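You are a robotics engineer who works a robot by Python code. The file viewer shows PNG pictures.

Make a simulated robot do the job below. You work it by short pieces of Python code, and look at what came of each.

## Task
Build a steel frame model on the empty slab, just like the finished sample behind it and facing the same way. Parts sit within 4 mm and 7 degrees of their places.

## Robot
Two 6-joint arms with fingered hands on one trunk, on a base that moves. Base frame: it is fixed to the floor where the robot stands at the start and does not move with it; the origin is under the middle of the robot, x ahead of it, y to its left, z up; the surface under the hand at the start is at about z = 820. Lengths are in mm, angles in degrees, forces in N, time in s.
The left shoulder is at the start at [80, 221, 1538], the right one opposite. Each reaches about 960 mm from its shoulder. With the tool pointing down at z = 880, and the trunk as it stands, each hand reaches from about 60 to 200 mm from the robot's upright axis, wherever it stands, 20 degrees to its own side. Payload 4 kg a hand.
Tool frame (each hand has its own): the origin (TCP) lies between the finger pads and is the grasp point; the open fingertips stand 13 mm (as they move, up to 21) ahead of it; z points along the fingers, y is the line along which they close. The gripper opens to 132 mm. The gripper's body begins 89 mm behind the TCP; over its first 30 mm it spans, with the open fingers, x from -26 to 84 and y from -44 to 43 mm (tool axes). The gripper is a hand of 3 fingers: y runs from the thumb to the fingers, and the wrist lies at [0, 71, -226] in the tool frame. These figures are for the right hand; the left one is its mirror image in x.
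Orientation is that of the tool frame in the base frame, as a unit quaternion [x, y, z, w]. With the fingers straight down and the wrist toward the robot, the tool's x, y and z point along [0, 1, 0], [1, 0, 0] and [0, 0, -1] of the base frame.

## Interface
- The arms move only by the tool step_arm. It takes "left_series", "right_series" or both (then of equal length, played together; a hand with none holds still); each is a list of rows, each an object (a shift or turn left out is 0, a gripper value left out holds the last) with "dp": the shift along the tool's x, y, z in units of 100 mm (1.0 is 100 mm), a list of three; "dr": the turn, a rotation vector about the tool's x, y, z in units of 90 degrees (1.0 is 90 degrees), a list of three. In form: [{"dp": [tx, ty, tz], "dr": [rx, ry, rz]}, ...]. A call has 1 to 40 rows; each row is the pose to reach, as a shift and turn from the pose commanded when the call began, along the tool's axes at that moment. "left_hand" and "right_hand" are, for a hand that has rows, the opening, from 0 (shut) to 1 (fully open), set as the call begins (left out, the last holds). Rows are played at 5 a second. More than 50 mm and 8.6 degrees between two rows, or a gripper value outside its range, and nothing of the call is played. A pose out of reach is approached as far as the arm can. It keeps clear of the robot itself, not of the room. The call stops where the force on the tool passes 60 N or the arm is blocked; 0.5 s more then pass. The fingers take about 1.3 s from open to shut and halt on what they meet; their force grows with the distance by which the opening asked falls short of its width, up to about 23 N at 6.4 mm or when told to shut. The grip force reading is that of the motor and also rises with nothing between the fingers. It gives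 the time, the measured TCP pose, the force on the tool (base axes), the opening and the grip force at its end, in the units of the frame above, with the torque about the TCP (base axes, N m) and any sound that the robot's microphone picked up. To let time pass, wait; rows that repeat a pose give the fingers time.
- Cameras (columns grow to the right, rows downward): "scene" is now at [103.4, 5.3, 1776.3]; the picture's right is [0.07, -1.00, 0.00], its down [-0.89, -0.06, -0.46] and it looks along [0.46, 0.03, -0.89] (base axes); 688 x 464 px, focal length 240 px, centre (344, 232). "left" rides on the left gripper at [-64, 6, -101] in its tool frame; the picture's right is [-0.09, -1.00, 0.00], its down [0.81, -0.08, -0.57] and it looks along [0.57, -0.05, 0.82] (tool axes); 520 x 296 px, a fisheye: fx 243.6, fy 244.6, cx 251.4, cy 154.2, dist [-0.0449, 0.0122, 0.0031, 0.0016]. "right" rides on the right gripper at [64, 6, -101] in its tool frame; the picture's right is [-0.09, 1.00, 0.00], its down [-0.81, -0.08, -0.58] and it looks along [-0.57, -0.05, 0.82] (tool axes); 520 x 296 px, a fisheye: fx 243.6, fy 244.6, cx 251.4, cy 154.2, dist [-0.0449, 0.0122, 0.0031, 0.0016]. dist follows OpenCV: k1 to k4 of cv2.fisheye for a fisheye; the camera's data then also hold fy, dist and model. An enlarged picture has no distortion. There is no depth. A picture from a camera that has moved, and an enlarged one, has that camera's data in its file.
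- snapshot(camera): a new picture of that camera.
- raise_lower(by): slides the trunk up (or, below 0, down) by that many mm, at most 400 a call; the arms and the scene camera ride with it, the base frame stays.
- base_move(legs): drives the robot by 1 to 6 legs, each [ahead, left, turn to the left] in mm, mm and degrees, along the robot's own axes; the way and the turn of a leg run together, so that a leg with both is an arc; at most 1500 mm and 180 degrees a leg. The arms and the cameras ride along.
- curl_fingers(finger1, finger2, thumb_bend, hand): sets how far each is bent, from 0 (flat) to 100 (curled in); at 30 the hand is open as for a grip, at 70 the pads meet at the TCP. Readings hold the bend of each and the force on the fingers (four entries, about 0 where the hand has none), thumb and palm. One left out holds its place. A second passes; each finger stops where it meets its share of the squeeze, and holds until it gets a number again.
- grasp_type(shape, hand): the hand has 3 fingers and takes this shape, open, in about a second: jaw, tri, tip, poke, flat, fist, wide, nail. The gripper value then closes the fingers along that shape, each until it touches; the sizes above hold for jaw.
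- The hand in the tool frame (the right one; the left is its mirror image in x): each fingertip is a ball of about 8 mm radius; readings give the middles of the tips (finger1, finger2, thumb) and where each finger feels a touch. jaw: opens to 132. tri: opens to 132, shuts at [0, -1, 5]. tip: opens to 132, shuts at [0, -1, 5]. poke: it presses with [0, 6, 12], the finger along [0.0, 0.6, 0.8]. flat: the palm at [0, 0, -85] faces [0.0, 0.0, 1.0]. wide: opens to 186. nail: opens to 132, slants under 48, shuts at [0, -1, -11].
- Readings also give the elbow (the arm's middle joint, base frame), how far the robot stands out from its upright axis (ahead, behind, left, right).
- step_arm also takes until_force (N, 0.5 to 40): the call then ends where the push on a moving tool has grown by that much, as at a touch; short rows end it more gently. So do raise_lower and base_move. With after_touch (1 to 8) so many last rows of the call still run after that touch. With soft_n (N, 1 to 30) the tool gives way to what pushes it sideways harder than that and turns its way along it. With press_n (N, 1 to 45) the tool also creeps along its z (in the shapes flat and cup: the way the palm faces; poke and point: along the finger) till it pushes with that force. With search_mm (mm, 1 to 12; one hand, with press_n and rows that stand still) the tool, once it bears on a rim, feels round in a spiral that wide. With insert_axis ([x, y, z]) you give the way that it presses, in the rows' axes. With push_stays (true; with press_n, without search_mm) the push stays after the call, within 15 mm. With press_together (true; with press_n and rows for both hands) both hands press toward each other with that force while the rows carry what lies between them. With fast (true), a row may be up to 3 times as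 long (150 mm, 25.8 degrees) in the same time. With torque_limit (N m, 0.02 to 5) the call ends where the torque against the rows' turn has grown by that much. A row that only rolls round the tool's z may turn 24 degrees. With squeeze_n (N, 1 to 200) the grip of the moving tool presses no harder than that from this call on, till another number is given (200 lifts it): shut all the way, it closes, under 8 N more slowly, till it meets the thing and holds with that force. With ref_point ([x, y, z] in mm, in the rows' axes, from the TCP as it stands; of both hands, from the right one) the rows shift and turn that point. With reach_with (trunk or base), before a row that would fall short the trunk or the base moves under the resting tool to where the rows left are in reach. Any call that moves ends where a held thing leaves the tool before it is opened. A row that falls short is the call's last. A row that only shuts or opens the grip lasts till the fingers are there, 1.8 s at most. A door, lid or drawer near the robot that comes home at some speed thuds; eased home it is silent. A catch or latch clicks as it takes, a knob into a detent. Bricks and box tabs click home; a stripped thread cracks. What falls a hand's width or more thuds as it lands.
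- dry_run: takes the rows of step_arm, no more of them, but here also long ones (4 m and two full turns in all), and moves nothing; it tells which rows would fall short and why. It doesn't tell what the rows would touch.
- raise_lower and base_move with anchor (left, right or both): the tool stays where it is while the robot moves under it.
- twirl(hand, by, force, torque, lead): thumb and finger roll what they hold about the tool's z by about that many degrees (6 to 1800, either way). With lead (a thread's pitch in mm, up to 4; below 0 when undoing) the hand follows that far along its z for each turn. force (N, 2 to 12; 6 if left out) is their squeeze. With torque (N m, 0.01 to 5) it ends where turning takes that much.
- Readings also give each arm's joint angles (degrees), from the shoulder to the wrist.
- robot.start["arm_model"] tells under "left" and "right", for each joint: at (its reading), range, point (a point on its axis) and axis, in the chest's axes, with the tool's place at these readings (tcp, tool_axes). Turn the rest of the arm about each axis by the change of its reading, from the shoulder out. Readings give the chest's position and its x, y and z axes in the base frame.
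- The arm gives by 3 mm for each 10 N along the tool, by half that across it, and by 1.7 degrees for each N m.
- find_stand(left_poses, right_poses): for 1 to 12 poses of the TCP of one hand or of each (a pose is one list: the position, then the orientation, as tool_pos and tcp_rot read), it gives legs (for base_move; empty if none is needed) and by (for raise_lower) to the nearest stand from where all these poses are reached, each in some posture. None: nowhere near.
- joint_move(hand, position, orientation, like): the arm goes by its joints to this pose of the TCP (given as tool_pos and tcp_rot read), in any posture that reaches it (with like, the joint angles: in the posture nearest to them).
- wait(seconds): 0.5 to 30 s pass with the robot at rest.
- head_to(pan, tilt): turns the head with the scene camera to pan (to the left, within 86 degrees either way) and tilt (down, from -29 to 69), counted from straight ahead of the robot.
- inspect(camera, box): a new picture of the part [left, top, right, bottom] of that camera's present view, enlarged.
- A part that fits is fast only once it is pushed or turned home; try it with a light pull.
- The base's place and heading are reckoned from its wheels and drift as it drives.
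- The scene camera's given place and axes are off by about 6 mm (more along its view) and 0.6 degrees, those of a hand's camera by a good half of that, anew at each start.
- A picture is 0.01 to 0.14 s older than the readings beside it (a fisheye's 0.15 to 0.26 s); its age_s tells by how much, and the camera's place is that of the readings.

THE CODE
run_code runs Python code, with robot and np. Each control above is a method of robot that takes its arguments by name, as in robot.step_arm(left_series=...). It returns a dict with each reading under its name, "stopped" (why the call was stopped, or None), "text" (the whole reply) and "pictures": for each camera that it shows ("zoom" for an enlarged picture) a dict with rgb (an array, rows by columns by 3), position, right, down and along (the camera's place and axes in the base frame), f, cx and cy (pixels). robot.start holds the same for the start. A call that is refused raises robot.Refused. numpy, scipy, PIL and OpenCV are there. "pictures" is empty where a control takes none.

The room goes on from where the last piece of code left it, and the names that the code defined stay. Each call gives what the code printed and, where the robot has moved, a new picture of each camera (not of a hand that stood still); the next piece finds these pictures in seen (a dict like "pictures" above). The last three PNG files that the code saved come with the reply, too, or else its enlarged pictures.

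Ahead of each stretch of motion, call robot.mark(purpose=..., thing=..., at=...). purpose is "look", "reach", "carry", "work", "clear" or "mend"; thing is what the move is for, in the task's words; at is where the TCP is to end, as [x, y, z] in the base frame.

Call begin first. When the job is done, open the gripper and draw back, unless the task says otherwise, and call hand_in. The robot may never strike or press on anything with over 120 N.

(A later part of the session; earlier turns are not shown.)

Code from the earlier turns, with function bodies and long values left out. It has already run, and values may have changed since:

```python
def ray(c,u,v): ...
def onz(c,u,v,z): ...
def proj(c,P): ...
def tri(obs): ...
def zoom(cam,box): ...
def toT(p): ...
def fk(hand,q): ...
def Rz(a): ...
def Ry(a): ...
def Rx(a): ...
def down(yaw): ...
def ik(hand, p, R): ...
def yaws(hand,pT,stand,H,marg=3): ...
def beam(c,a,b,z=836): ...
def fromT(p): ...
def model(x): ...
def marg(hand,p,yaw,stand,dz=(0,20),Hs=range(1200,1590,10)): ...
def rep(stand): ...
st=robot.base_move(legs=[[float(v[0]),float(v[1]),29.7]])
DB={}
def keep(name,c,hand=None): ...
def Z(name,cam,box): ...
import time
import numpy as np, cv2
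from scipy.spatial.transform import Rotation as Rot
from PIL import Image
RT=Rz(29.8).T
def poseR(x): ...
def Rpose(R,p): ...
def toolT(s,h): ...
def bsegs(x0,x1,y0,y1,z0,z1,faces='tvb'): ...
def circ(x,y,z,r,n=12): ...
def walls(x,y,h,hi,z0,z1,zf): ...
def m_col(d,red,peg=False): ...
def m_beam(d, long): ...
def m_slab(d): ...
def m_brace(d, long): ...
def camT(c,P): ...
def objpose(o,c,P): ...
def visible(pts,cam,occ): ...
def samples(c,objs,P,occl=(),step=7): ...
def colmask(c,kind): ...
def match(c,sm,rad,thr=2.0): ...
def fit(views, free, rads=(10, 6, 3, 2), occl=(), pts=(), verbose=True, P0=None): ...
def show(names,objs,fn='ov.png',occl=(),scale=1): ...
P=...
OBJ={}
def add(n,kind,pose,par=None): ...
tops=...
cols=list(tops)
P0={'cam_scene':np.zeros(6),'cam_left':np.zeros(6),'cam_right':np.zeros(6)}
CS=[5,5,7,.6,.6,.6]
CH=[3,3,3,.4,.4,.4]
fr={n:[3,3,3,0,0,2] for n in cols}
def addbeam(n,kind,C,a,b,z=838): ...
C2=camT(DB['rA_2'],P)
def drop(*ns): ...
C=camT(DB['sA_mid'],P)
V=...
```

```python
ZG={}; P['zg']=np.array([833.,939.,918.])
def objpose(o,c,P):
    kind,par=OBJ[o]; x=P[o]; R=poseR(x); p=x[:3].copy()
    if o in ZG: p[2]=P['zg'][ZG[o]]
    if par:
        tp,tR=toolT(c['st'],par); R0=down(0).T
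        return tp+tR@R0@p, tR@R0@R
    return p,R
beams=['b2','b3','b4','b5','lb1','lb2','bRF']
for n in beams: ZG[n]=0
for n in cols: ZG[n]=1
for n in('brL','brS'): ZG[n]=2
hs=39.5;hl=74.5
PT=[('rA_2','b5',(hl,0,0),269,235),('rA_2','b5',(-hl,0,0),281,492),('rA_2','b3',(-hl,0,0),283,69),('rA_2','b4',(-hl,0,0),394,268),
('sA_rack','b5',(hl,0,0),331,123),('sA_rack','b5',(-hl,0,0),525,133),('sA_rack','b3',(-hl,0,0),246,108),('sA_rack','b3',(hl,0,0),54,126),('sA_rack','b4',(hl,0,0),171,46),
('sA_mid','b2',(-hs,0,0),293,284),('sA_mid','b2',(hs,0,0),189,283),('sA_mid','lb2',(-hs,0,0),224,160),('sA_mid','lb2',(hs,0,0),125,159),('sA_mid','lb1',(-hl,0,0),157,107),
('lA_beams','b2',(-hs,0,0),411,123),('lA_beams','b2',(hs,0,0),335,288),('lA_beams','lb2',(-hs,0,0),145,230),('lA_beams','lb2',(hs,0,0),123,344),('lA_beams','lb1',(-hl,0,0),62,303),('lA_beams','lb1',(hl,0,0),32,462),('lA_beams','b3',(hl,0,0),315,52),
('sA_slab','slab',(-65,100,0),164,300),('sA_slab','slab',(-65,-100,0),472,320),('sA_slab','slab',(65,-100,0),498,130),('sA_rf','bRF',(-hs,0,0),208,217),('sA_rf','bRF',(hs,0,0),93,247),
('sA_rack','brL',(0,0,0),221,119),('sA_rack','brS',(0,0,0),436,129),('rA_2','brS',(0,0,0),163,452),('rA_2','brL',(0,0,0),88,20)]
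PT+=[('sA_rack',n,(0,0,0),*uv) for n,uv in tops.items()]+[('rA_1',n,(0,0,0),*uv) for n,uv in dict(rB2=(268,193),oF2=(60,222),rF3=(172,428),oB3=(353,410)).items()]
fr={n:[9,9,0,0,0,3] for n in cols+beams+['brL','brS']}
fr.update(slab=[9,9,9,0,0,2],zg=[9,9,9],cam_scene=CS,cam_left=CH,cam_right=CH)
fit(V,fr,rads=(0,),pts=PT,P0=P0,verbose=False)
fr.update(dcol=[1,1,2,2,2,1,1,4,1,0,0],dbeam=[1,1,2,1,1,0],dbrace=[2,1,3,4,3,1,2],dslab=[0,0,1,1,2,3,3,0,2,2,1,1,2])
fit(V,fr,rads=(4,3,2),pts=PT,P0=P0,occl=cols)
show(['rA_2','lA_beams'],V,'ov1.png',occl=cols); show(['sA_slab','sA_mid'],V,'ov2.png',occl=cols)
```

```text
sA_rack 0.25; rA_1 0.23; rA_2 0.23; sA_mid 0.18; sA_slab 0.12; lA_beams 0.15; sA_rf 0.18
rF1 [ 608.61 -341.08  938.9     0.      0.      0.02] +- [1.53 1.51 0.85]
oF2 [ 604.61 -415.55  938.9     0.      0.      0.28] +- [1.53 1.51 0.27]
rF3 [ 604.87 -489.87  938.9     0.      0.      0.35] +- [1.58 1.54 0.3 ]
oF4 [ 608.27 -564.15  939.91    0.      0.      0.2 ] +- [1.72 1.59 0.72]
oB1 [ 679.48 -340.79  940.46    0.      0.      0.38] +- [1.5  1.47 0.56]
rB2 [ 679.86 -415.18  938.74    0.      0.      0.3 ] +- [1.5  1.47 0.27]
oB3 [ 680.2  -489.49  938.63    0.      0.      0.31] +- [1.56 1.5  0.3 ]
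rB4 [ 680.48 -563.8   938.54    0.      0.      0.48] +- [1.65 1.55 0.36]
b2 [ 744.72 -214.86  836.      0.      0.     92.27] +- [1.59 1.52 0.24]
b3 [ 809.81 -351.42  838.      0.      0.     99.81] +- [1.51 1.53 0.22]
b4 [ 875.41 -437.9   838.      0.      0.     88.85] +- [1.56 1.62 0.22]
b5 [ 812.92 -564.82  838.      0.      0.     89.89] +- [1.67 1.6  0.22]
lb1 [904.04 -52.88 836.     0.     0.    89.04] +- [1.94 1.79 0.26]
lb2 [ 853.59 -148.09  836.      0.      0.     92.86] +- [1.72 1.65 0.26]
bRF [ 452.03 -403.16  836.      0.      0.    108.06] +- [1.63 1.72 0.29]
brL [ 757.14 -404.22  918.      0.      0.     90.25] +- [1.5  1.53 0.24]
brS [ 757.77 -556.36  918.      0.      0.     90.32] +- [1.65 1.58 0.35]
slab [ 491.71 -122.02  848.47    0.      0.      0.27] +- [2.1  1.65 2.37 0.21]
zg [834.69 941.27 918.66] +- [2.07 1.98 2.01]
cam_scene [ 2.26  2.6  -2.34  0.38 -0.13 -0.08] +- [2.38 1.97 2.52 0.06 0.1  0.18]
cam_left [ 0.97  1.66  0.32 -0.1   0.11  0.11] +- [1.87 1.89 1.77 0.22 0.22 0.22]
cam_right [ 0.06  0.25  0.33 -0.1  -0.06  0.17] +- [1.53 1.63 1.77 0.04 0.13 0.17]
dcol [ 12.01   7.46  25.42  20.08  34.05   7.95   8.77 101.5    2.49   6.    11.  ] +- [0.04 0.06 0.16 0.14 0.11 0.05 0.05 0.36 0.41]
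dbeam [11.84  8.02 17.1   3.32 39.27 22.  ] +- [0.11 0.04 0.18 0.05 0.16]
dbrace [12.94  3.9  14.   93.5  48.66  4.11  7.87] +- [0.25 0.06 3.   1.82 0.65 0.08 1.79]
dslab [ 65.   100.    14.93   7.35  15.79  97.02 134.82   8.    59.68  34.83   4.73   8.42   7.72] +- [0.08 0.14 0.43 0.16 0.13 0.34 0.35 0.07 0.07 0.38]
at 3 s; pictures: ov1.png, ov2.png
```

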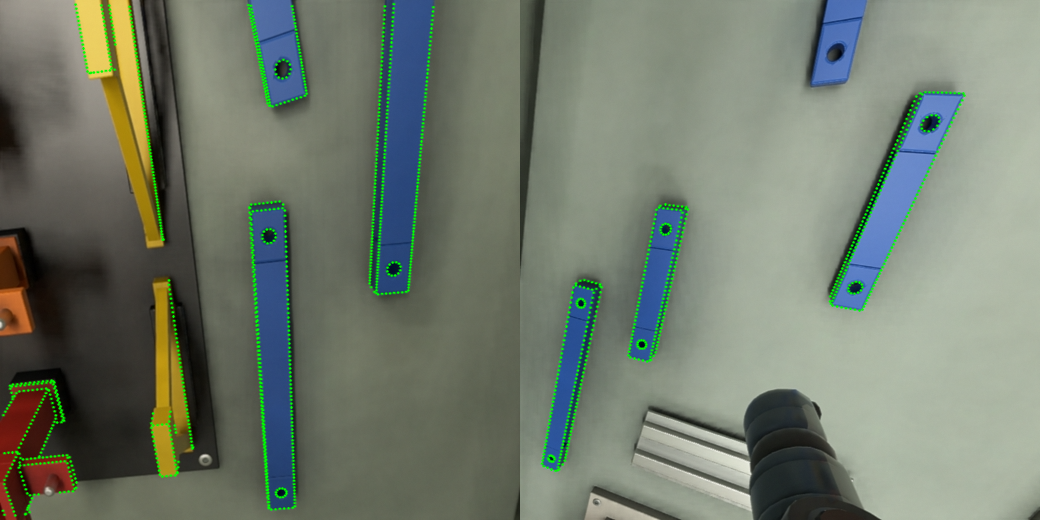

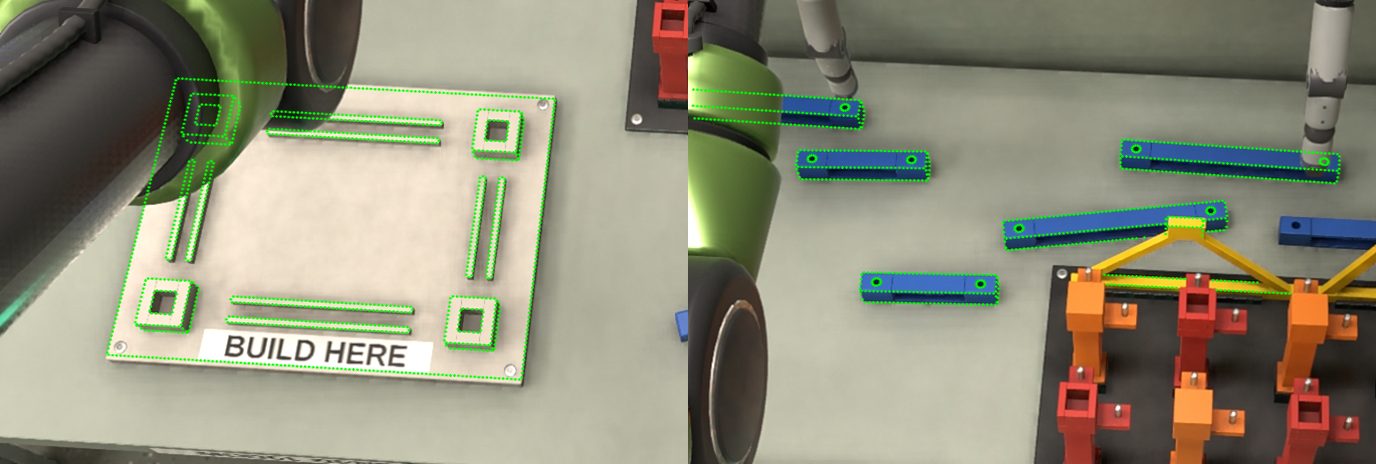

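```python
src2=r'''
from scipy.ndimage import gaussian_filter1d
def chest(H=None):
    p=RT@np.array(st['chest position']); R=RT@np.array(st['chest axes']).T
    if H is not None: p=np.array([p[0],p[1],H])
    return p,R
def ori(yaw,ty=0,tx=0): return down(yaw)@Ry(ty)@Rx(tx)   # ty>0: fingers lean toward tool +x
def ikT(h,p,R,H=None,near=None):
    cp,cR=chest(H); so=ik(h,cR.T@(np.array(p,float)+[0,0,3]-cp),cR.T@R)
    if not so: return -99,None
    if near is not None:
        so=[s for s in so if abs(s[1][0]-near[0])<90] or so
        so.sort(key=lambda s:np.abs(s[1]-near).sum())
    return so[0]
def fkT(h,q,H=None):
    cp,cR=chest(H); p,R,pts=fk(h,q); u,_,vt=np.linalg.svd(cR@R)
    return cR@p+cp-[0,0,3],u@vt,pts@cR.T+cp
def cur(h): return toolT(st,h)
def reach(h,p,R,Hs=(1250,1300,1350,1400,1450,1500,1540,1580)):
    return ' '.join('%d:%s'%(H,'--' if q is None else '%d(%d,%d,%d)'%(m,q[3],q[5],q[6])) for H in Hs for m,q in [ikT(h,p,R,H)])
OBST={'table':(340,975,-700,420,0,820),'wall':(985,1200,-2000,2000,0,3000),'sample':(680,850,70,305,800,1056),'rack':(590,716,-600,-326,800,942),'slab':(410,575,-240,-5,800,850)}
def spheres(h,p,R,q,gap=60,held=None,H=None):
    sx=1 if h=='right' else -1; g=gap/2+8
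    L=[(12,g,5,8),(-12,g,5,8),(0,-g,5,8),(0,g+3,-20,18),(0,-g-3,-20,12),(0,max(g*.7+15,35),-50,22),(0,-max(g*.7+15,35),-50,16),(0,0,-110,45),(0,10,-150,48),(66*sx,6,-105,22),(0,40,-190,50),(0,71,-226,62)]
    S=[(*(p+R@np.array(l[:3])),l[3]) for l in L]
    if q is not None:
        pts=fkT(h,q,H)[2]
        for t in(0,.25,.5,.75): S.append((*(pts[3]*(1-t)+pts[5]*t),75 if t==0 else 52))
        S.append((*(pts[3]*.6+pts[1]*.4),60))
    if held is not None: S+=[(*(p+R@np.array(l[:3],float)),l[3]) for l in held]
    return np.array(S)
def boxd(S,b):
    lo=np.array(b[0::2]);hi=np.array(b[1::2]); d=np.maximum(lo-S[:,:3],S[:,:3]-hi)
    return (np.where(d.max(1)>0,np.linalg.norm(np.maximum(d,0),axis=1),d.max(1))-S[:,3])
def path(h,keys,blend=25,start=None,H=None):
    # keys: (p,R[,mode]) ; mode 'j' = by joints
    p,R=start[:2] if start else cur(h); q=np.array(start[2] if start else st[h+'_joint angles'],float); Ps=[p];Rs=[R]
    for k in keys:
        p1,R1=np.array(k[0],float),k[1]; mode=k[2] if len(k)>2 else 'c'
        m,q1=ikT(h,p1,R1,H)
        n=max(2,int(max(np.linalg.norm(p1-p)/2,np.degrees(Rot.from_matrix(R.T@R1).magnitude())/.35)))
        if mode in 'jJ':
            q=ikT(h,p,R,H,near=q)[1]; n=max(n,int(np.abs(q1-q).max()/.35))
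            a,A,_=fkT(h,q,H); b,B,_=fkT(h,q1,H); ea=Rot.from_matrix(R@A.T).as_rotvec(); eb=Rot.from_matrix(R1@B.T).as_rotvec()
            for t in np.linspace(0,1,n+1)[1:]:
                c,C,_=fkT(h,q+(q1-q)*t,H); Ps.append(c+(p-a)*(1-t)+(p1-b)*t if mode=='j' else p+(p1-p)*t); Rs.append(Rot.from_rotvec(ea*(1-t)+eb*t).as_matrix()@C)
        else:
            rv=Rot.from_matrix(R.T@R1).as_rotvec()
            for t in np.linspace(0,1,n+1)[1:]: Ps.append(p+(p1-p)*t); Rs.append(R@Rot.from_rotvec(rv*t).as_matrix())
        p,R=p1,R1; q=q1 if q1 is not None else q
    Ps=np.array(Ps); Q=Rot.from_matrix(np.array(Rs)).as_quat()
    for i in range(1,len(Q)):
        if Q[i]@Q[i-1]<0: Q[i]*=-1
    X=np.hstack([Ps,Q])
    if len(keys)>1 and blend:
        k=min(len(X)-1,int(blend*2)); Y=np.vstack([2*X[0]-X[k:0:-1],X,2*X[-1]-X[-2:-k-2:-1]])
        Y=gaussian_filter1d(Y,blend/4,axis=0,mode='nearest')[k:-k]; Y[0]=X[0];Y[-1]=X[-1]; X=Y
    return X
def retime(X,vmax=42,wmax=7.8,n=None,ramp=2.5):
    Rr=Rot.from_quat(X[:,3:]); d=np.maximum(np.linalg.norm(np.diff(X[:,:3],axis=0),axis=1)/vmax,np.degrees((Rr[:-1].inv()*Rr[1:]).magnitude())/wmax)
    s=np.r_[0,np.cumsum(d+1e-9)]; N=n or max(2,int(np.ceil(s[-1]+ramp)))
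    if n is None and s[-1]<ramp: N=max(2,int(np.ceil(2*np.sqrt(s[-1]*ramp))))
    t=(np.arange(N*20)+.5)/20; v=np.minimum(1,np.minimum(t,N-t)/ramp); u=np.cumsum(v)[19::20]; u=u/u[-1]*s[-1]
    Y=np.stack([np.interp(u,s,X[:,i]) for i in range(7)],1)
    return [(y[:3],Rot.from_quat(y[3:]).as_matrix()) for y in Y]
def check(h,poses,gap=60,held=None,H=None,other=None,q=None):
    q=np.array(st[h+'_joint angles'] if q is None else q,float); mm=99; best={}; dq=0; o='left' if h=='right' else 'right'
    for i,(p,R) in enumerate(poses):
        m,q1=ikT(h,p,R,H,near=q)
        if q1 is not None: dq=max(dq,np.abs(q1-q).max()); q=q1
        if m<mm: mm=m; im=i
        S=spheres(h,p,R,q,gap,held,H)
        ds={n:boxd(S,b).min() for n,b in OBST.items()}
        op,oR=other[min(i,len(other)-1)] if other else cur(o)
        if H and not other: op=op+[0,0,H-chest()[0][2]]
        S2=spheres(o,op,oR,ikT(o,op,oR,H)[1],st[o+'_finger_gap'],None,H)
        ds['arm']=(np.linalg.norm(S[:,None,:3]-S2[None,:,:3],axis=2)-S[:,None,3]-S2[None,:,3]).min()
        for n,d in ds.items():
            if d<best.get(n,(60,))[0]: best[n]=(round(d),i)
    print(h,len(poses),'rows; joint margin %.0f@%d dq %.0f'%(mm,im,dq),'end q',q.round(),best)
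    return mm,best
CMD={}
def rows(h,poses):
    p0,R0=CMD.get(h) or cur(h)
    return [dict(dp=[float(x) for x in R0.T@(p-p0)/100],dr=[float(x) for x in np.degrees(Rot.from_matrix(R0.T@R).as_rotvec())/90]) for p,R in poses]
def brief(hs):
    for h in hs:
        p,R=cur(h); e=Rpose(R@down(0).T,p)
        print(h,'T',np.array2string(e,precision=2),'F',RT@np.array(st[h+'_force']),'M',np.array2string(RT@np.array(st[h+'_moment']),precision=2),'gap',st[h+'_finger_gap'],'grip',st[h+'_grip_force'],'ff',st[h+'_finger forces'],'q',np.round(st[h+'_joint angles']))
    print('t',st['time'],'H',st['chest position'][2],'stopped',st['stopped'],[l for l in st['text'].split('\n') if l.split(':')[0] not in st and not l.startswith('at ')],{k:v for k,v in st.items() if k not in robot.start})
def play(left=None,right=None,quiet=False,**kw):
    global st
    hs=[h for h,x in(('left',left),('right',right)) if x]; D=dict(left=left,right=right); n=max(len(D[h]) for h in hs)
    for h in hs: D[h]=D[h]+[D[h][-1]]*(n-len(D[h]))
    for i in range(0,n,40):
        a={h+'_series':rows(h,D[h][i:i+40]) for h in hs}; st=robot.step_arm(**a,**kw)
        for h in hs:
            e=D[h][i:i+40][-1]; p,R=cur(h)
            ok=not st['stopped'] and 'press_n' not in kw and 'soft_n' not in kw and np.linalg.norm(p-e[0])<4
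            if ok and TRACK: CMD[h]=e
            else: CMD.pop(h,None)
        if st['stopped']: break
    if not quiet: brief(hs)
    return st
TRACK=False
def mark(purpose,thing,p): robot.mark(purpose=purpose,thing=thing,at=[round(float(x),1) for x in RT.T@np.array(p[:3],float)])
def trunk(H,**kw):
    global st
    st=robot.raise_lower(by=float(H-st['chest position'][2]),**kw); CMD.clear(); brief(['left','right'])
'''
open('mot.py','w').write(src2); exec(src2)
print(chest(),fkT('right',st['right_joint angles'])[0],cur('right')[0],fkT('left',st['left_joint angles'])[0],cur('left')[0])
print('brL pick',reach('right',[757,-404,914],ori(180.3)))
print('brL place',reach('right',[427,-122,920],ori(180.3)))
for ty in(-8,0,8):
    print(ty,'brS pick',reach('right',[758,-556,914],ori(180.3,ty)))
    print(ty,'brS place',reach('right',[492,-222,920],ori(90.3,ty)))
    print(ty,'brS place hi',reach('right',[492,-222,960],ori(90.3,ty)))
```

```text
(array([ 114.4, -398.1, 1538.2]), array([[ 1.,  0.,  0.],
       [-0.,  1., -0.],
       [-0.,  0.,  1.]])) [ 782.3 -480.4 1070.9] [ 786.6 -480.9 1070.7] [ 833.2 -182.6 1073.5] [ 837.7 -182.4 1074.2]
brL pick 1250:10(91,-88,-161) 1300:11(88,-82,-160) 1350:13(84,-75,-158) 1400:15(78,-68,-156) 1450:18(71,-61,-153) 1500:21(63,-53,-150) 1540:24(53,-45,-147) 1580:30(41,-37,-141)
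brL place 1250:6(96,-108,-129) 1300:11(93,-103,-125) 1350:16(89,-98,-121) 1400:22(84,-92,-116) 1450:28(77,-86,-111) 1500:35(69,-79,-106) 1540:35(61,-73,-101) 1580:35(50,-67,-96)
-8 brS pick 1250:0(101,-90,-172) 1300:0(98,-83,-172) 1350:-1(94,-76,-173) 1400:-1(89,-68,-173) 1450:-2(82,-60,-174) 1500:-3(74,-52,-175) 1540:-4(66,-45,-176) 1580:-5(56,-37,-177)
-8 brS place 1250:-34(92,-149,-71) 1300:-29(89,-144,-61) 1350:-24(85,-139,-53) 1400:-19(79,-134,-47) 1450:-12(73,-127,-41) 1500:-5(64,-120,-36) 1540:1(55,-113,-31) 1580:9(43,-105,-27)
-8 brS place hi 1250:-36(93,-151,-79) 1300:-33(91,-148,-69) 1350:-28(88,-143,-60) 1400:-23(84,-138,-52) 1450:-17(78,-132,-45) 1500:-11(71,-126,-40) 1540:-5(64,-120,-36) 1580:1(55,-113,-31)
0 brS pick 1250:-2(100,-90,-174) 1300:-2(97,-84,-174) 1350:-1(93,-76,-173) 1400:-1(88,-69,-173) 1450:0(82,-61,-172) 1500:0(74,-53,-171) 1540:1(66,-46,-170) 1580:2(56,-38,-169)
0 brS place 1250:-37(88,-152,-73) 1300:-32(85,-147,-63) 1350:-27(81,-142,-56) 1400:-21(75,-136,-50) 1450:-14(68,-129,-45) 1500:-6(59,-121,-40) 1540:0(49,-114,-36) 1580:10(35,-104,-32)
0 brS place hi 1250:-39(89,-154,-81) 1300:-36(87,-151,-71) 1350:-31(84,-146,-62) 1400:-26(80,-141,-55) 1450:-19(74,-134,-49) 1500:-12(66,-127,-44) 1540:-6(59,-121,-40) 1580:0(49,-114,-36)
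8 brS pick 1250:-3(99,91,2) 1300:-3(96,84,4) 1350:-2(92,-77,-174) 1400:0(87,-70,-172) 1450:1(80,-62,-170) 1500:4(72,-54,-167) 1540:6(64,-47,-165) 1580:10(54,-40,-161)
8 brS place 1250:-39(83,-154,-73) 1300:-34(80,-149,-65) 1350:-29(76,-144,-58) 1400:-22(70,-137,-52) 1450:-15(62,-130,-48) 1500:-6(52,-121,-44) 1540:1(40,-113,-40) 1580:--
8 brS place hi 1250:-42(84,-157,-82) 1300:-38(82,-153,-72) 1350:-33(79,-148,-63) 1400:-27(74,-142,-57) 1450:-21(68,-136,-51) 1500:-13(60,-128,-47) 1540:-6(52,-121,-44) 1580:1(40,-113,-40)
at 3 s; pictures: none, as the robot has not moved
```

```python
OFF=np.array([4.3,0,-3.])
def ikT(h,p,R,H=None,near=None):
    cp,cR=chest(H); so=ik(h,cR.T@(np.array(p,float)-OFF-cp),cR.T@R)
    if not so: return -99,None
    if near is not None:
        so=[s for s in so if abs(s[1][0]-near[0])<90] or so
        so.sort(key=lambda s:np.abs(s[1]-near).sum())
    return so[0]
def fkT(h,q,H=None):
    cp,cR=chest(H); p,R,pts=fk(h,q); u,_,vt=np.linalg.svd(cR@R)
    return cR@p+cp+OFF,u@vt,pts@cR.T+cp
H=1580; dz=np.array([0,0,H-1538.2])
sl=(cur('left')[0]+dz,cur('left')[1],st['left_joint angles']); sr=(cur('right')[0]+dz,cur('right')[1],st['right_joint angles'])
XL=path('left',[([600,-90,1090],ori(75,-10,0),'j'),([490,110,1020],ori(180,20),'j')],start=sl,H=H,blend=120)
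XR=path('right',[([757,-404,1040],ori(180.3),'j'),([757,-404,985],ori(180.3))],start=sr,H=H,blend=50)
pl=retime(XL);pr=retime(XR); print(len(pl),len(pr)); n=max(len(pl),len(pr)); pl=retime(XL,n=n);pr=retime(XR,n=n)
check('left',pl,132,H=H,other=pr);check('right',pr,132,H=H,other=pl)
for a,b in list(zip(pl,pr))[::2]: print(a[0],ikT('left',*a,H)[1].round(),b[0],ikT('right',*b,H)[1].round())
```

```text
Traceback (most recent call last):
  File "code22", line 16, in <module>
    XR=path('right',[([757,-404,1040],ori(180.3),'j'),([757,-404,985],ori(180.3))],start=sr,H=H,blend=50)
TypeError: unsupported operand type(s) for -: 'float' and 'NoneType'
at 3 s; pictures: none, as the robot has not moved
```

```python
src2=src2.replace("q=ikT(h,p,R,H,near=q)[1]; n=max","n=max").replace("cR.T@(np.array(p,float)+[0,0,3]-cp)","cR.T@(np.array(p,float)-OFF-cp)").replace("cR@p+cp-[0,0,3]","cR@p+cp+OFF")
exec(src2)
XL=path('left',[([600,-90,1090],ori(75,-10,0),'j'),([490,110,1020],ori(180,20),'j')],start=sl,H=H,blend=120)
XR=path('right',[([757,-404,1040],ori(180.3),'j'),([757,-404,985],ori(180.3))],start=sr,H=H,blend=50)
pl=retime(XL);pr=retime(XR); print(len(pl),len(pr)); n=max(len(pl),len(pr)); pl=retime(XL,n=n);pr=retime(XR,n=n)
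check('left',pl,132,H=H,other=pr);check('right',pr,132,H=H,other=pl)
def qs(h,a,H=None):
    q=ikT(h,*a,H)[1]; return None if q is None else q.round()
for a,b in list(zip(pl,pr))[::2]: print(a[0],qs('left',a,H),b[0],qs('right',b,H))
```

```text
27 29
left 29 rows; joint margin -8@10 dq 7 end q [ 59.   7.   0.  93.  44. -90. 133.] {}
right 29 rows; joint margin -99@0 dq 26 end q [ -24.   26.    0.   62.  -19.  -52. -150.] {'rack': (30, 28)}
[ 834.9 -179.5 1114.9] [   0.   37.    0.   68.    1. -116.    1.] [ 788.5 -478.2 1110.8] None
[ 812.4 -157.5 1106.6] [   3.   33.    0.   73.    7. -117.   10.] [ 801.7 -457.  1099. ] None
[ 779.1 -131.8 1097.1] [   7.   28.    0.   79.   14. -119.   22.] [ 813.6 -430.6 1087.9] [ -14.   61.    0.   17.    5. -106.  -12.]
[ 739.1 -111.  1090. ] [  11.   23.    0.   86.   22. -120.   35.] [ 819.1 -406.3 1080.2] [ -15.   57.    0.   24.    3. -102.  -26.]
[ 692.6  -96.9 1086.3] [  16.   18.    0.   93.   31. -122.   48.] [ 818.6 -385.5 1074.6] [-16.  54.   0.  29.   0. -98. -39.]
[ 642.5  -88.5 1086.1] [  20.   13.    0.   99.   39. -123.   61.] [ 812.9 -368.8 1069.6] [-17.  50.   0.  34.  -2. -94. -52.]
[ 604.8  -73.4 1083.9] [  25.    9.    0.  103.   44. -122.   73.] [ 803.5 -357.2 1064.5] [-18.  47.   0.  39.  -4. -90. -65.]
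[ 587.5  -44.9 1075.3] [  30.    8.    0.  103.   46. -119.   82.] [ 791.8 -350.8 1058.7] [-19.  44.   0.  44.  -6. -86. -78.]
[ 574.4  -14.5 1065.2] [  34.    8.    0.  101.   45. -114.   90.] [ 779.8 -349.9 1052.3] [-19.  41.   0.  49.  -7. -82. -90.]
[ 559.8   13.4 1055.4] [  39.    8.    0.  100.   45. -110.   98.] [ 768.9 -354.  1045.7] [ -20.   38.    0.   54.   -9.  -77. -103.]
[ 544.    38.6 1046.2] [  43.    8.    0.   98.   45. -105.  106.] [ 760.6 -362.6 1040. ] [ -21.   35.    0.   58.  -11.  -73. -116.]
[ 527.8   61.5 1037.7] [  48.    8.    0.   96.   45. -101.  114.] [ 755.7 -374.6 1036.3] [ -22.   32.    0.   63.  -13.  -69. -129.]
[ 511.7   82.5 1029.9] [ 52.   7.   0.  95.  44. -96. 122.] [ 754.7 -389.1 1036.1] [ -23.   29.    0.   68.  -15.  -65. -141.]
[ 496.3  102.1 1022.8] [ 57.   7.   0.  93.  44. -92. 130.] [ 756.8 -403.3 1017.6] [ -24.   26.    0.   69.  -18.  -58. -152.]
[ 490.  110. 1020.] [ 59.   7.   0.  93.  44. -90. 133.] [ 757. -404.  985.] [ -24.   26.    0.   62.  -19.  -52. -150.]
at 3 s; pictures: none, as the robot has not moved
```

```python
mark('reach','long brace',[757,-404,985])
trunk(1580)
via=fkT('left',[17,14,0,92,22,-103,55])[:2]
XL=path('left',[(*via,'j'),([490,110,1020],ori(180,20),'j')],blend=120)
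XR=path('right',[([757,-404,1040],ori(180.3),'j'),([757,-404,985],ori(180.3))],blend=50)
n=max(len(retime(XL)),len(retime(XR))); pl=retime(XL,n=n);pr=retime(XR,n=n)
a=check('left',pl,132,other=pr);b=check('right',pr,132,other=pl)
d=robot.dry_run(left_series=rows('left',pl),right_series=rows('right',pr)); print(d['text'])
```

```text
left T [ 838.65 -180.79 1114.6    -0.06  -28.59   -0.37] F [-0.   0.1  0.3] M [-0.05 -0.04 -0.02] gap 132.2 grip 0.1 ff [0.1, 0.0, 0.1, 0.0, 0.1, 0.0] q [   0.   37.    0.   67.    0. -115.    0.]
right T [ 786.86 -478.87 1112.5    -0.07    0.35   -0.31] F [ 0.1 -0.4  0.8] M [-0.03 -0.01  0.  ] gap 131.9 grip 0.1 ff [0.1, 0.0, 0.1, 0.0, 0.0, 0.0] q [ -12.   66.    0.   11.    9. -116.   13.]
t 4.5 H 1580.0 stopped None [] {}
left 29 rows; joint margin -0@0 dq 6 end q [ 59.   7.   0.  93.  44. -90. 133.] {'sample': (-2, 13)}
right 29 rows; joint margin -99@0 dq 26 end q [ -24.   26.    0.   63.  -19.  -52. -150.] {'rack': (30, 28)}
left hand would fall short: row 28 (row 28: joint 5 at its end (1 is at the shoulder); short by 6.0 mm and 294.0 degrees; another posture of the arm reaches the last pose; with reach_with the robot looks for a place from which the rows are in reach)
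right hand would fall short: row 27, 28, 29 (row 27: the arm is stretched; short by 15.0 mm and 237.0 degrees; another posture of the arm reaches the last pose; with reach_with the robot looks for a place from which the rows are in reach)
left fingertips at the last pose, as now bent (base frame): [[300.0, 308.0, 1013.0], [311.0, 289.0, 1021.0], [435.0, 373.0, 1018.0]]
right fingertips at the last pose, as now bent (base frame): [[796.0, -25.0, 982.0], [784.0, -4.0, 982.0], [919.0, 60.0, 984.0]]
at 4 s; pictures: scene, right, left
```

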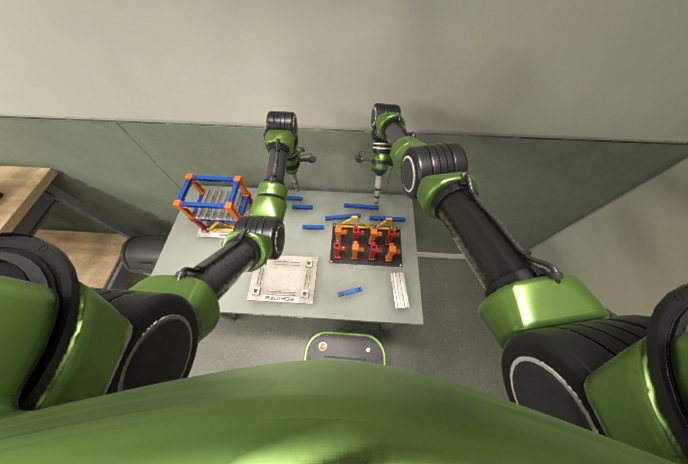

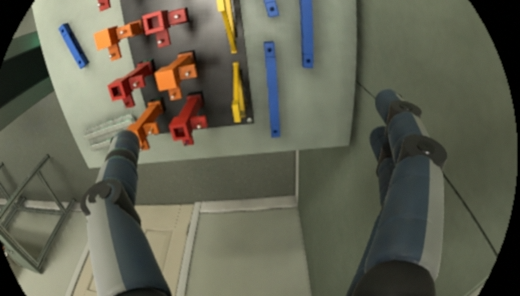

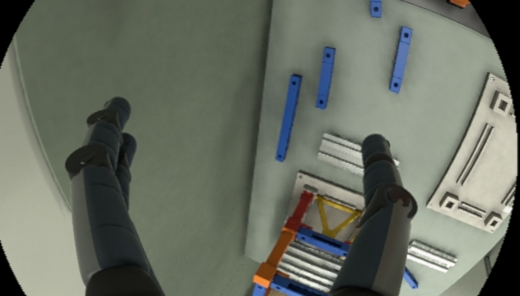

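```python
def rows(h,poses):
    p0,R0=CMD.get(h) or cur(h); out=[]; last=np.zeros(3)
    for p,R in poses:
        v=np.degrees(Rot.from_matrix(R0.T@R).as_rotvec()); a=np.linalg.norm(v)
        if a>1e-6:
            w=v/a*(a-360)
            if np.linalg.norm(w-last)<np.linalg.norm(v-last): v=w
        last=v; out.append(dict(dp=[float(x) for x in R0.T@(p-p0)/100],dr=[float(x) for x in v/90]))
    return out
def now(cam):
    c=dict(robot.snapshot(camera=cam)['pictures'][cam]); c['hand']=cam; c['st']=st; return c
def ZP(name,cam,pts,pad=6,minw=None):
    c=now(cam); uv=proj(camT(c,P),np.array(pts,float)); Hh,W=c['rgb'].shape[:2]
    lo=uv.min(0)-pad; hi=uv.max(0)+pad; m=(lo+hi)/2; w=np.maximum(hi-lo,(114,77) if cam=='scene' else (minw or 70,)*2)
    lo=m-w/2; hi=m+w/2
    return Z(name,cam,[max(0,lo[0]),max(0,lo[1]),min(W,hi[0]),min(Hh,hi[1])])
def nz(n):
    k='n_%s_%.1f'%(DB[n]['hand'],DB[n]['st']['time']); P.setdefault(k,np.zeros(6)); P0[k]=np.zeros(6); return k
Z('rB_1','right',[90,0,220,145]);Z('rB_2','right',[200,0,335,145]);Z('sB_rack','scene',[300,192,414,269]);Z('lB_beams','left',[265,0,425,170])
VB={'rB_1':['rB2','oF2','rF3','oB3','rB4'],'rB_2':['b3','b4','b5','brL','brS'],'sB_rack':cols+['b2','b3','b4','b5'],'lB_beams':['b2','lb1','lb2']}
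fit(VB,{nz(n):[3,3,3,.3,.3,.3] for n in VB},rads=(8,5,3,2),occl=cols)
print(st['chest position'],st['chest axes'],st['robot x, y, heading'])
via=fkT('left',[15,2,0,100,22,-103,55])[:2]
XL=path('left',[(*via,'j'),([490,110,1020],ori(180,20),'j')],blend=120)
n=max(len(retime(XL)),len(retime(XR))); pl=retime(XL,n=n);pr=retime(XR,n=n)
a=check('left',pl,132,other=pr)
d=robot.dry_run(left_series=rows('left',pl),right_series=rows('right',pr)); print(d['text'])
Image.new('RGB',(8,8)).save('none.png')
```

```text
rB_1 0.23; rB_2 0.22; sB_rack 0.26; lB_beams 0.14
n_right_4.5 [ 0.12 -2.02  0.08  0.07  0.11 -0.08] +- [0.22 0.24 0.09 0.04 0.03 0.02]
n_scene_4.5 [ 0.03  0.22  0.41 -0.02  0.01 -0.  ] +- [0.48 0.75 0.61 0.04 0.03 0.02]
n_left_4.5 [ 0.09 -0.01  2.14  0.06  0.02  0.03] +- [1.35 1.08 0.46 0.16 0.2  0.05]
[297.0, -286.8, 1580.0] [[0.8711, 0.4911, -0.0044], [-0.4911, 0.8711, -0.0004], [0.0036, 0.0025, 1.0]] [289.2, -291.0, 29.0]
left 29 rows; joint margin -0@0 dq 6 end q [ 59.   7.   0.  93.  44. -90. 133.] {'sample': (56, 12)}
every row is in reach
left fingertips at the last pose, as now bent (base frame): [[300.0, 308.0, 1013.0], [311.0, 289.0, 1022.0], [435.0, 373.0, 1018.0]]
right fingertips at the last pose, as now bent (base frame): [[796.0, -25.0, 982.0], [784.0, -4.0, 982.0], [919.0, 60.0, 984.0]]
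at 4 s; pictures: scene, none.png
```

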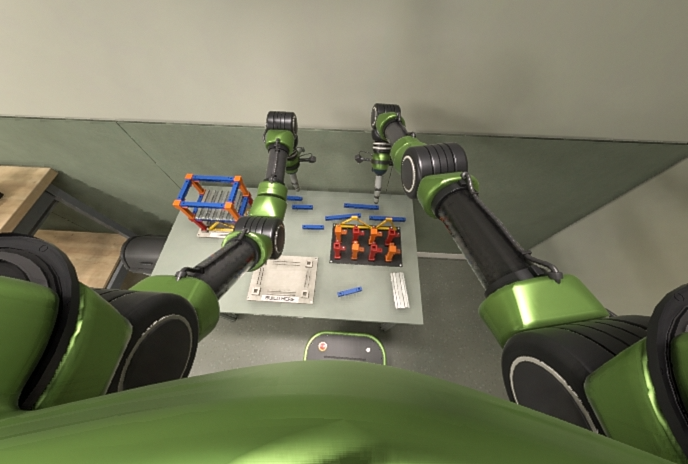

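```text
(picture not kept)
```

```python
mark('reach','long brace',[757,-404,985])
play(left=pl,right=pr,right_hand=0.25)
```

```text
left T [ 487.83  107.7  1021.6    19.98    0.02  179.83] F [ 0.2  0.3 -0.1] M [0.01 0.   0.02] gap 132.2 grip 0.1 ff [0.1, 0.0, 0.0, 0.0, 0.0, 0.0] q [ 58.   7.   0.  94.  43. -91. 133.]
right T [ 752.43 -402.57  986.3    -0.07    0.35  179.94] F [-0.4  0.2  0.6] M [-0.01  0.    0.  ] gap 33.2 grip 0.1 ff [0.0, 0.0, 0.1, 0.0, 0.1, 0.0] q [ -24.   25.    0.   64.  -19.  -52. -150.]
t 11.6 H 1579.6 stopped None [] {"left joints allow a turn about the tool's z of": [40.0, -30.0], "right joints allow a turn about the tool's z of": [80.0, -10.0]}
at 12 s; pictures: scene, right, left
```

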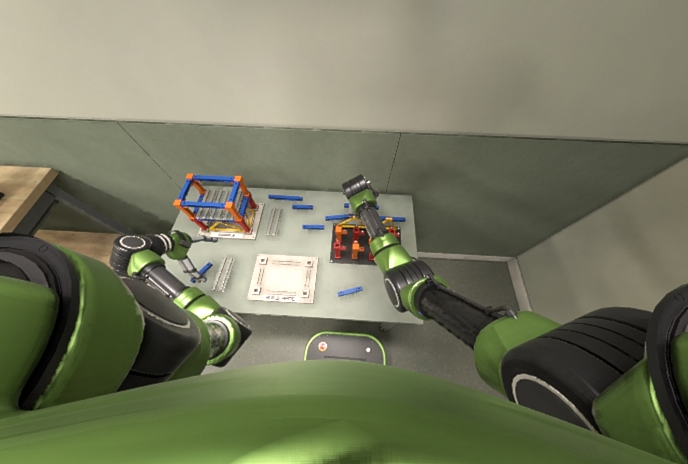

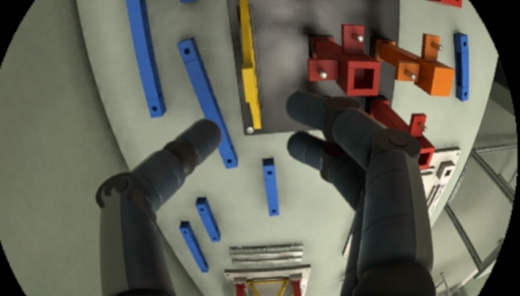

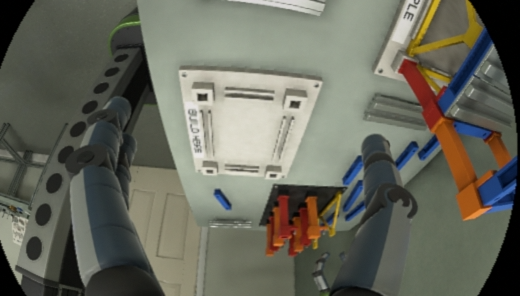

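```python
Z('rC_1','right',[150,0,290,140]);Z('rC_2','right',[300,0,440,130]);Z('rC_3','right',[170,140,300,280]);Z('lC_slab','left',[175,55,330,185]);Z('sC_slab','scene',[225,235,339,312]);Z('sC_mid','scene',[250,180,364,257]);Z('lC_rack','left',[255,140,400,260])
V.update(VB)
VC={'rC_1':['b3','b4','brL'],'rC_2':['rB2','oF2','oB1'],'rC_3':['b2','lb1','lb2','b3'],'lC_slab':['slab'],'sC_slab':['slab'],'sC_mid':['b2','lb1','lb2','b3'],'lC_rack':['rF1','oB1','b2','brL']}
show(['rC_1','rC_2'],VC,'ov1.png',occl=cols);show(['rC_3','lC_slab'],VC,'ov2.png',occl=cols)
def tool_plane(c,u,v,x):
    o,d=ray(camT(c,P),u,v); p,R=toolT(c['st'],c['hand']); o=R.T@(o-p); d=R.T@d; return o+d*(x-o[0])/d[0]
c=now('right')
print('thumb',[tool_plane(c,*uv,0) for uv in[(205,135),(222,133),(165,160),(120,190),(98,195),(155,205),(130,290)]])
print('f1',[tool_plane(c,*uv,11.6) for uv in[(303,107),(286,107),(345,125),(400,150),(420,150),(400,290)]]); print(st['right_fingertips'])
```

```text
thumb [array([  0. , -25.3,  13. ]), array([  0. , -15.7,  13.5]), array([  0. , -43.2,  -8. ]), array([  0. , -61.3, -29.4]), array([  0. , -73.9, -32.7]), array([  0. , -38.8, -39. ]), array([  0. , -38. , -77.3])]
f1 [array([11.6, 28.9, 13.8]), array([11.6, 20. , 15.1]), array([11.6, 45. , -7.9]), array([ 11.6,  63.2, -30.6]), array([ 11.6,  73.8, -31.9]), array([ 11.6,  36.9, -85.8])]
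[[11.4, 23.8, 5.3], [-12.4, 23.7, 4.4], [-0.1, -26.1, 4.5]]
at 12 s; pictures: ov1.png, ov2.png
```

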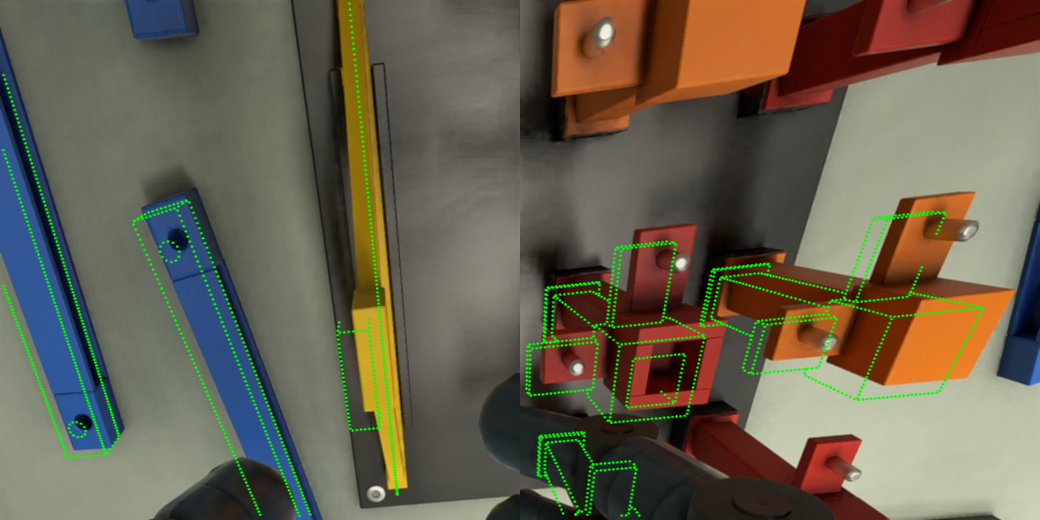

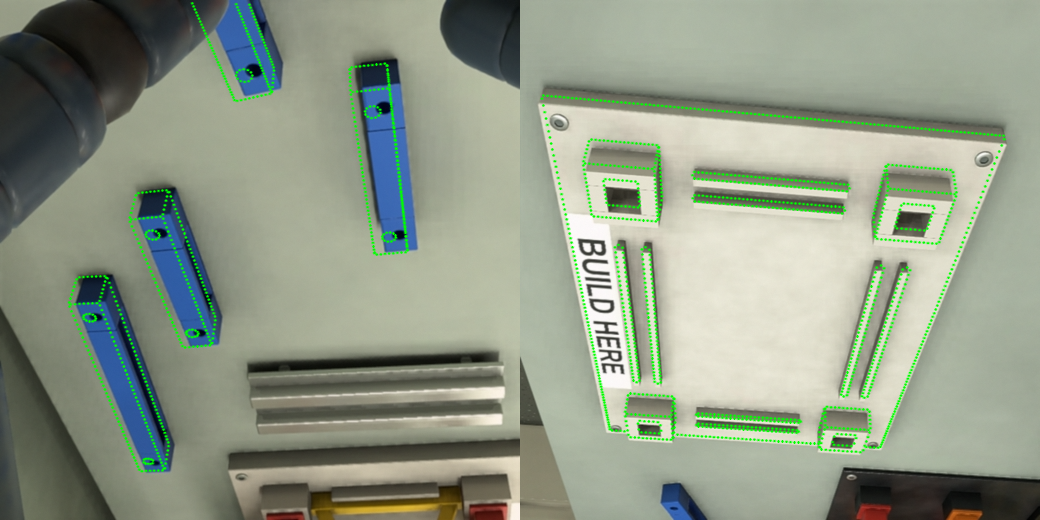

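```python
V.update(VC)
PT2=[('rC_1','b3',(-hl,0,0),179,241),('rC_1','b4',(hl,0,0),84,423),('rC_1','brL',(0,0,0),367,358),('rC_2','rB2',(0,0,0),149,368),('rC_2','oF2',(0,0,0),416,338),
('rC_3','b3',(hl,0,0),254,71),('rC_3','b2',(-hs,0,0),381,108),('rC_3','b2',(hs,0,0),397,235),('rC_3','lb2',(-hs,0,0),159,232),('rC_3','lb2',(hs,0,0),199,332),('rC_3','lb1',(-hl,0,0),95,316),('rC_3','lb1',(hl,0,0),155,461),
('lC_slab','slab',(-65,100,0),103,200),('lC_slab','slab',(65,100,0),392,224),('lC_slab','slab',(-65,-100,0),129,430),('lC_slab','slab',(65,-100,0),323,442)]
NS=[.7,.7,.7,.07,.07,.07]
fr={n:[9,9,0,0,0,3] for n in cols+beams+['brL','brS']}
fr.update(slab=[9,9,9,0,0,2],zg=[9,9,9],cam_scene=CS,cam_left=CH,cam_right=CH)
fr.update({nz(n):NS for n in V})
t=time.time()
fit(V,fr,rads=(0,),pts=PT+PT2,P0=P0,verbose=False)
fr.update(dcol=[1,1,2,2,2,1,1,4,1,0,0],dbeam=[1,1,2,1,1,0],dbrace=[2,1,3,4,3,1,2],dslab=[1,1,1,1,2,3,3,0,2,2,1,1,2])
fit(V,fr,rads=(4,2),P0=P0,occl=cols); print(time.time()-t)
show(['rC_1','rC_2'],VC,'ov1.png',occl=cols);show(['lC_slab','lC_rack'],VC,'ov2.png',occl=cols)
```

```text
sA_rack 0.24; rA_1 0.23; rA_2 0.23; sA_mid 0.18; sA_slab 0.13; lA_beams 0.18; sA_rf 0.19; rB_1 0.23; rB_2 0.23; sB_rack 0.25; lB_beams 0.16; rC_1 0.18; rC_2 0.47; rC_3 0.19; lC_slab 0.16; sC_slab 0.14; sC_mid 0.19; lC_rack 0.30
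rF1 [ 607.39 -342.92  938.9     0.      0.     -0.24] +- [0.47 0.4  0.56]
oF2 [ 603.43 -417.14  938.9     0.      0.      0.01] +- [0.45 0.43 0.14]
rF3 [ 603.5  -491.08  938.9     0.      0.      0.25] +- [0.5  0.47 0.19]
oF4 [ 606.6  -565.12  939.91    0.      0.      0.36] +- [0.64 0.55 0.53]
oB1 [ 678.09 -342.87  940.46    0.      0.      0.21] +- [0.4  0.37 0.35]
rB2 [ 678.32 -416.91  938.74    0.      0.      0.16] +- [0.41 0.38 0.14]
oB3 [ 678.43 -490.88  938.63    0.      0.      0.19] +- [0.47 0.43 0.19]
rB4 [ 678.54 -564.88  938.54    0.      0.      0.44] +- [0.54 0.5  0.25]
b2 [ 743.24 -217.59  836.      0.      0.     92.15] +- [0.41 0.37 0.11]
b3 [ 807.66 -353.74  838.      0.      0.     99.68] +- [0.38 0.39 0.1 ]
b4 [ 872.75 -440.    838.      0.      0.     88.7 ] +- [0.45 0.46 0.1 ]
b5 [ 810.29 -566.19  838.      0.      0.     89.76] +- [0.55 0.51 0.1 ]
lb1 [902.03 -56.81 836.     0.     0.    88.92] +- [0.59 0.59 0.12]
lb2 [ 851.65 -151.44  836.      0.      0.     92.71] +- [0.46 0.48 0.13]
bRF [ 451.4  -404.32  836.      0.      0.    107.91] +- [0.57 0.61 0.23]
brL [ 755.21 -407.67  918.      0.      0.     90.14] +- [0.39 0.39 0.11]
brS [ 755.47 -557.62  918.      0.      0.     90.24] +- [0.53 0.53 0.24]
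slab [ 492.73 -123.43  847.04    0.      0.      0.13] +- [0.62 0.52 1.56 0.1 ]
zg [836.98 942.92 920.39] +- [1.55 1.57 1.58]
cam_scene [ 2.84  2.34 -0.5   0.34 -0.06  0.04] +- [1.16 1.09 2.2  0.06 0.07 0.09]
cam_left [ 1.58  0.47 -2.34 -0.03  0.16  0.23] +- [0.98 1.23 1.25 0.07 0.11 0.08]
cam_right [-1.67  2.74  2.06 -0.05 -0.22  0.29] +- [0.43 1.   1.41 0.05 0.07 0.09]
n_scene_3.1 [ 0.03 -0.03 -0.02  0.   -0.    0.  ] +- [0.49 0.55 0.5  0.04 0.04 0.04]
n_right_3.1 [-0.03  0.76  0.45 -0.04 -0.04  0.05] +- [0.5  0.49 0.41 0.05 0.05 0.04]
n_left_3.1 [-0.07  0.02 -0.49  0.01 -0.   -0.  ] +- [0.55 0.54 0.48 0.06 0.06 0.05]
n_right_4.5 [ 0.02 -0.98  0.29 -0.02  0.06 -0.02] +- [0.5  0.5  0.42 0.05 0.05 0.04]
n_scene_4.5 [-0.09  0.04  0.03 -0.   -0.   -0.  ] +- [0.52 0.57 0.55 0.05 0.04 0.04]
n_left_4.5 [-0.11  0.23  1.07  0.05 -0.01 -0.01] +- [0.55 0.54 0.48 0.06 0.06 0.05]
n_right_11.6 [ 0.1  -0.04 -0.74 -0.07  0.02 -0.04] +- [0.67 0.65 0.41 0.05 0.05 0.04]
n_left_11.6 [ 0.2   0.13 -0.56  0.05 -0.01  0.04] +- [0.67 0.66 0.51 0.06 0.06 0.05]
n_scene_11.6 [ 0.02 -0.06 -0.02  0.    0.    0.  ] +- [0.54 0.59 0.54 0.05 0.05 0.04]
dcol [ 11.95   7.42  25.26  19.98  33.9    7.88   8.75 101.36   2.22   6.    11.  ] +- [0.02 0.04 0.1  0.09 0.06 0.03 0.04 0.25 0.3 ]
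dbeam [11.77  7.97 17.15  3.28 38.98 22.  ] +- [0.07 0.02 0.09 0.03 0.09]
dbrace [12.88  3.86 14.01 93.19 47.71  4.1   7.96] +- [0.1  0.04 3.   1.81 0.85 0.04 1.79]
dslab [ 64.93  99.95  14.89   7.34  16.17  97.06 134.87   8.    59.79  34.74   4.71   8.41   7.97] +- [0.09 0.14 0.04 0.08 0.12 0.15 0.19 0.22 0.19 0.04 0.04 0.11]
99.0305118560791
at 12 s; pictures: ov1.png, ov2.png
```

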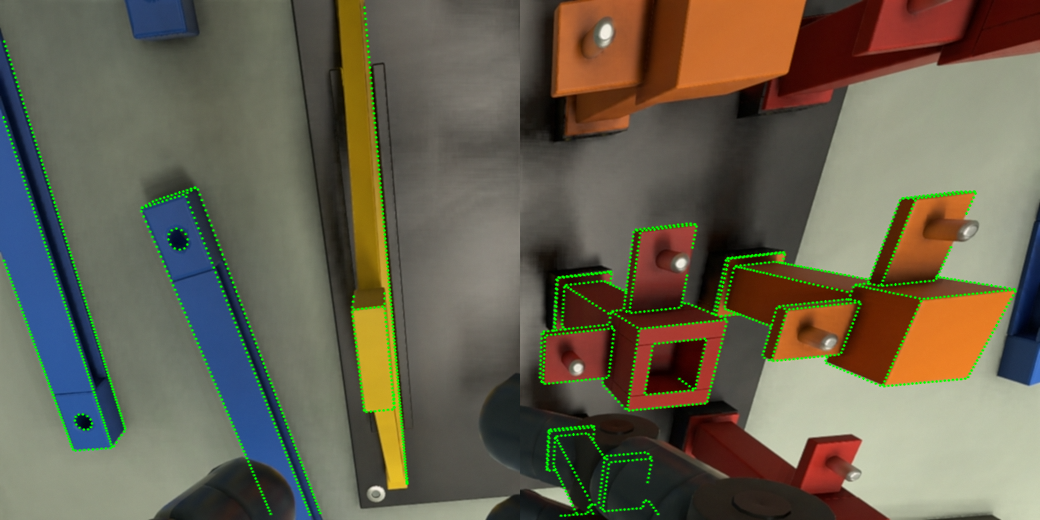

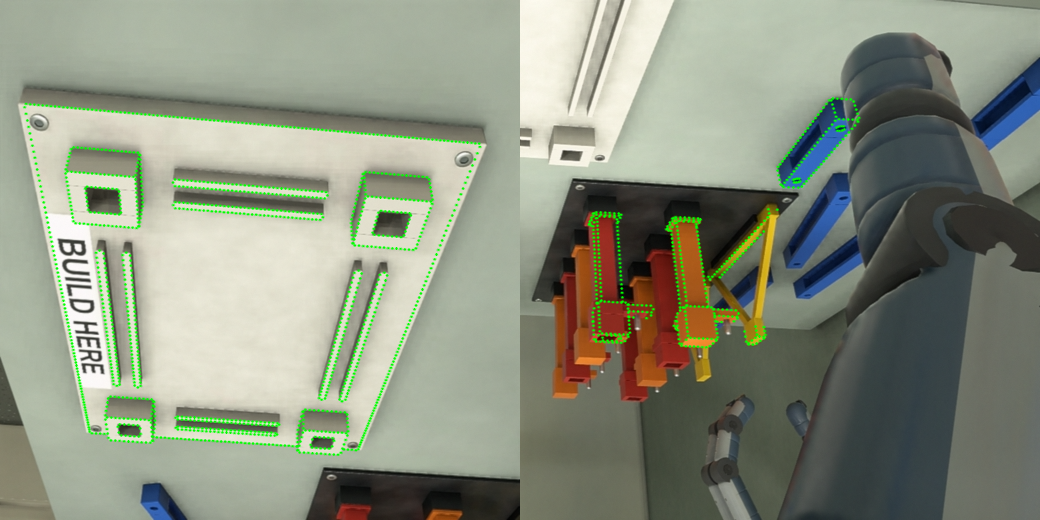

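```python
def go(h,keys,blend=25,gap=None,held=None,vmax=42,ramp=2.5,dry=False,quiet=False,**kw):
    ps=retime(path(h,keys,blend=blend),vmax=vmax,ramp=ramp)
    m,b=check(h,ps,st[h+'_finger_gap'] if gap is None else gap,held)
    if dry:
        print(robot.dry_run(**{h+'_series':rows(h,ps[:40])})['text'].split('\n')[0]); return ps
    play(**{h:ps},quiet=quiet,**kw)
    if not quiet: print('err',np.array2string(cur(h)[0]-ps[-1][0],precision=2),np.array2string(np.degrees(Rot.from_matrix(cur(h)[1]@ps[-1][1].T).as_rotvec()),precision=2))
def grip(h,v,n=1,**kw):
    global st
    st=robot.step_arm(**{h+'_series':[dict(dp=[0,0,0])]*n,h+'_hand':v},**kw); brief([h]); print(st[h+'_fingertips'])
tg=[754.5,-407.7,917.5]
mark('reach','long brace',tg)
go('right',[([754.5,-407.7,960],ori(180.15)),(tg,ori(180.15))],blend=15,vmax=25)
Z('rD','right',[170,40,340,210])
show('rD',['brL','b3'],occl=cols)
```

```text
right 6 rows; joint margin 23@0 dq 5 end q [ -23.   30.    0.   45.  -24.  -39. -143.] {'rack': (-7, 5)}
right T [ 756.55 -408.85  919.5     0.21   -0.14 -179.39] F [1.5 0.  3.3] M [-0.07  0.17  0.04] gap 33.2 grip 0.1 ff [3.6, 0.0, 0.0, 0.0, 0.0, 0.0] q [ -23.   30.    0.   45.  -23.  -39. -145.]
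t 13.3 H 1579.7 stopped None [] {'right_touch': [[11.2, 44.2, -4.3], None, None], "right joints allow a turn about the tool's z of": [40.0, -10.0]}
err [ 2.05 -1.15  2.  ] [-0.21  0.14  0.46]
at 13 s; pictures: scene, right, ov.png
```

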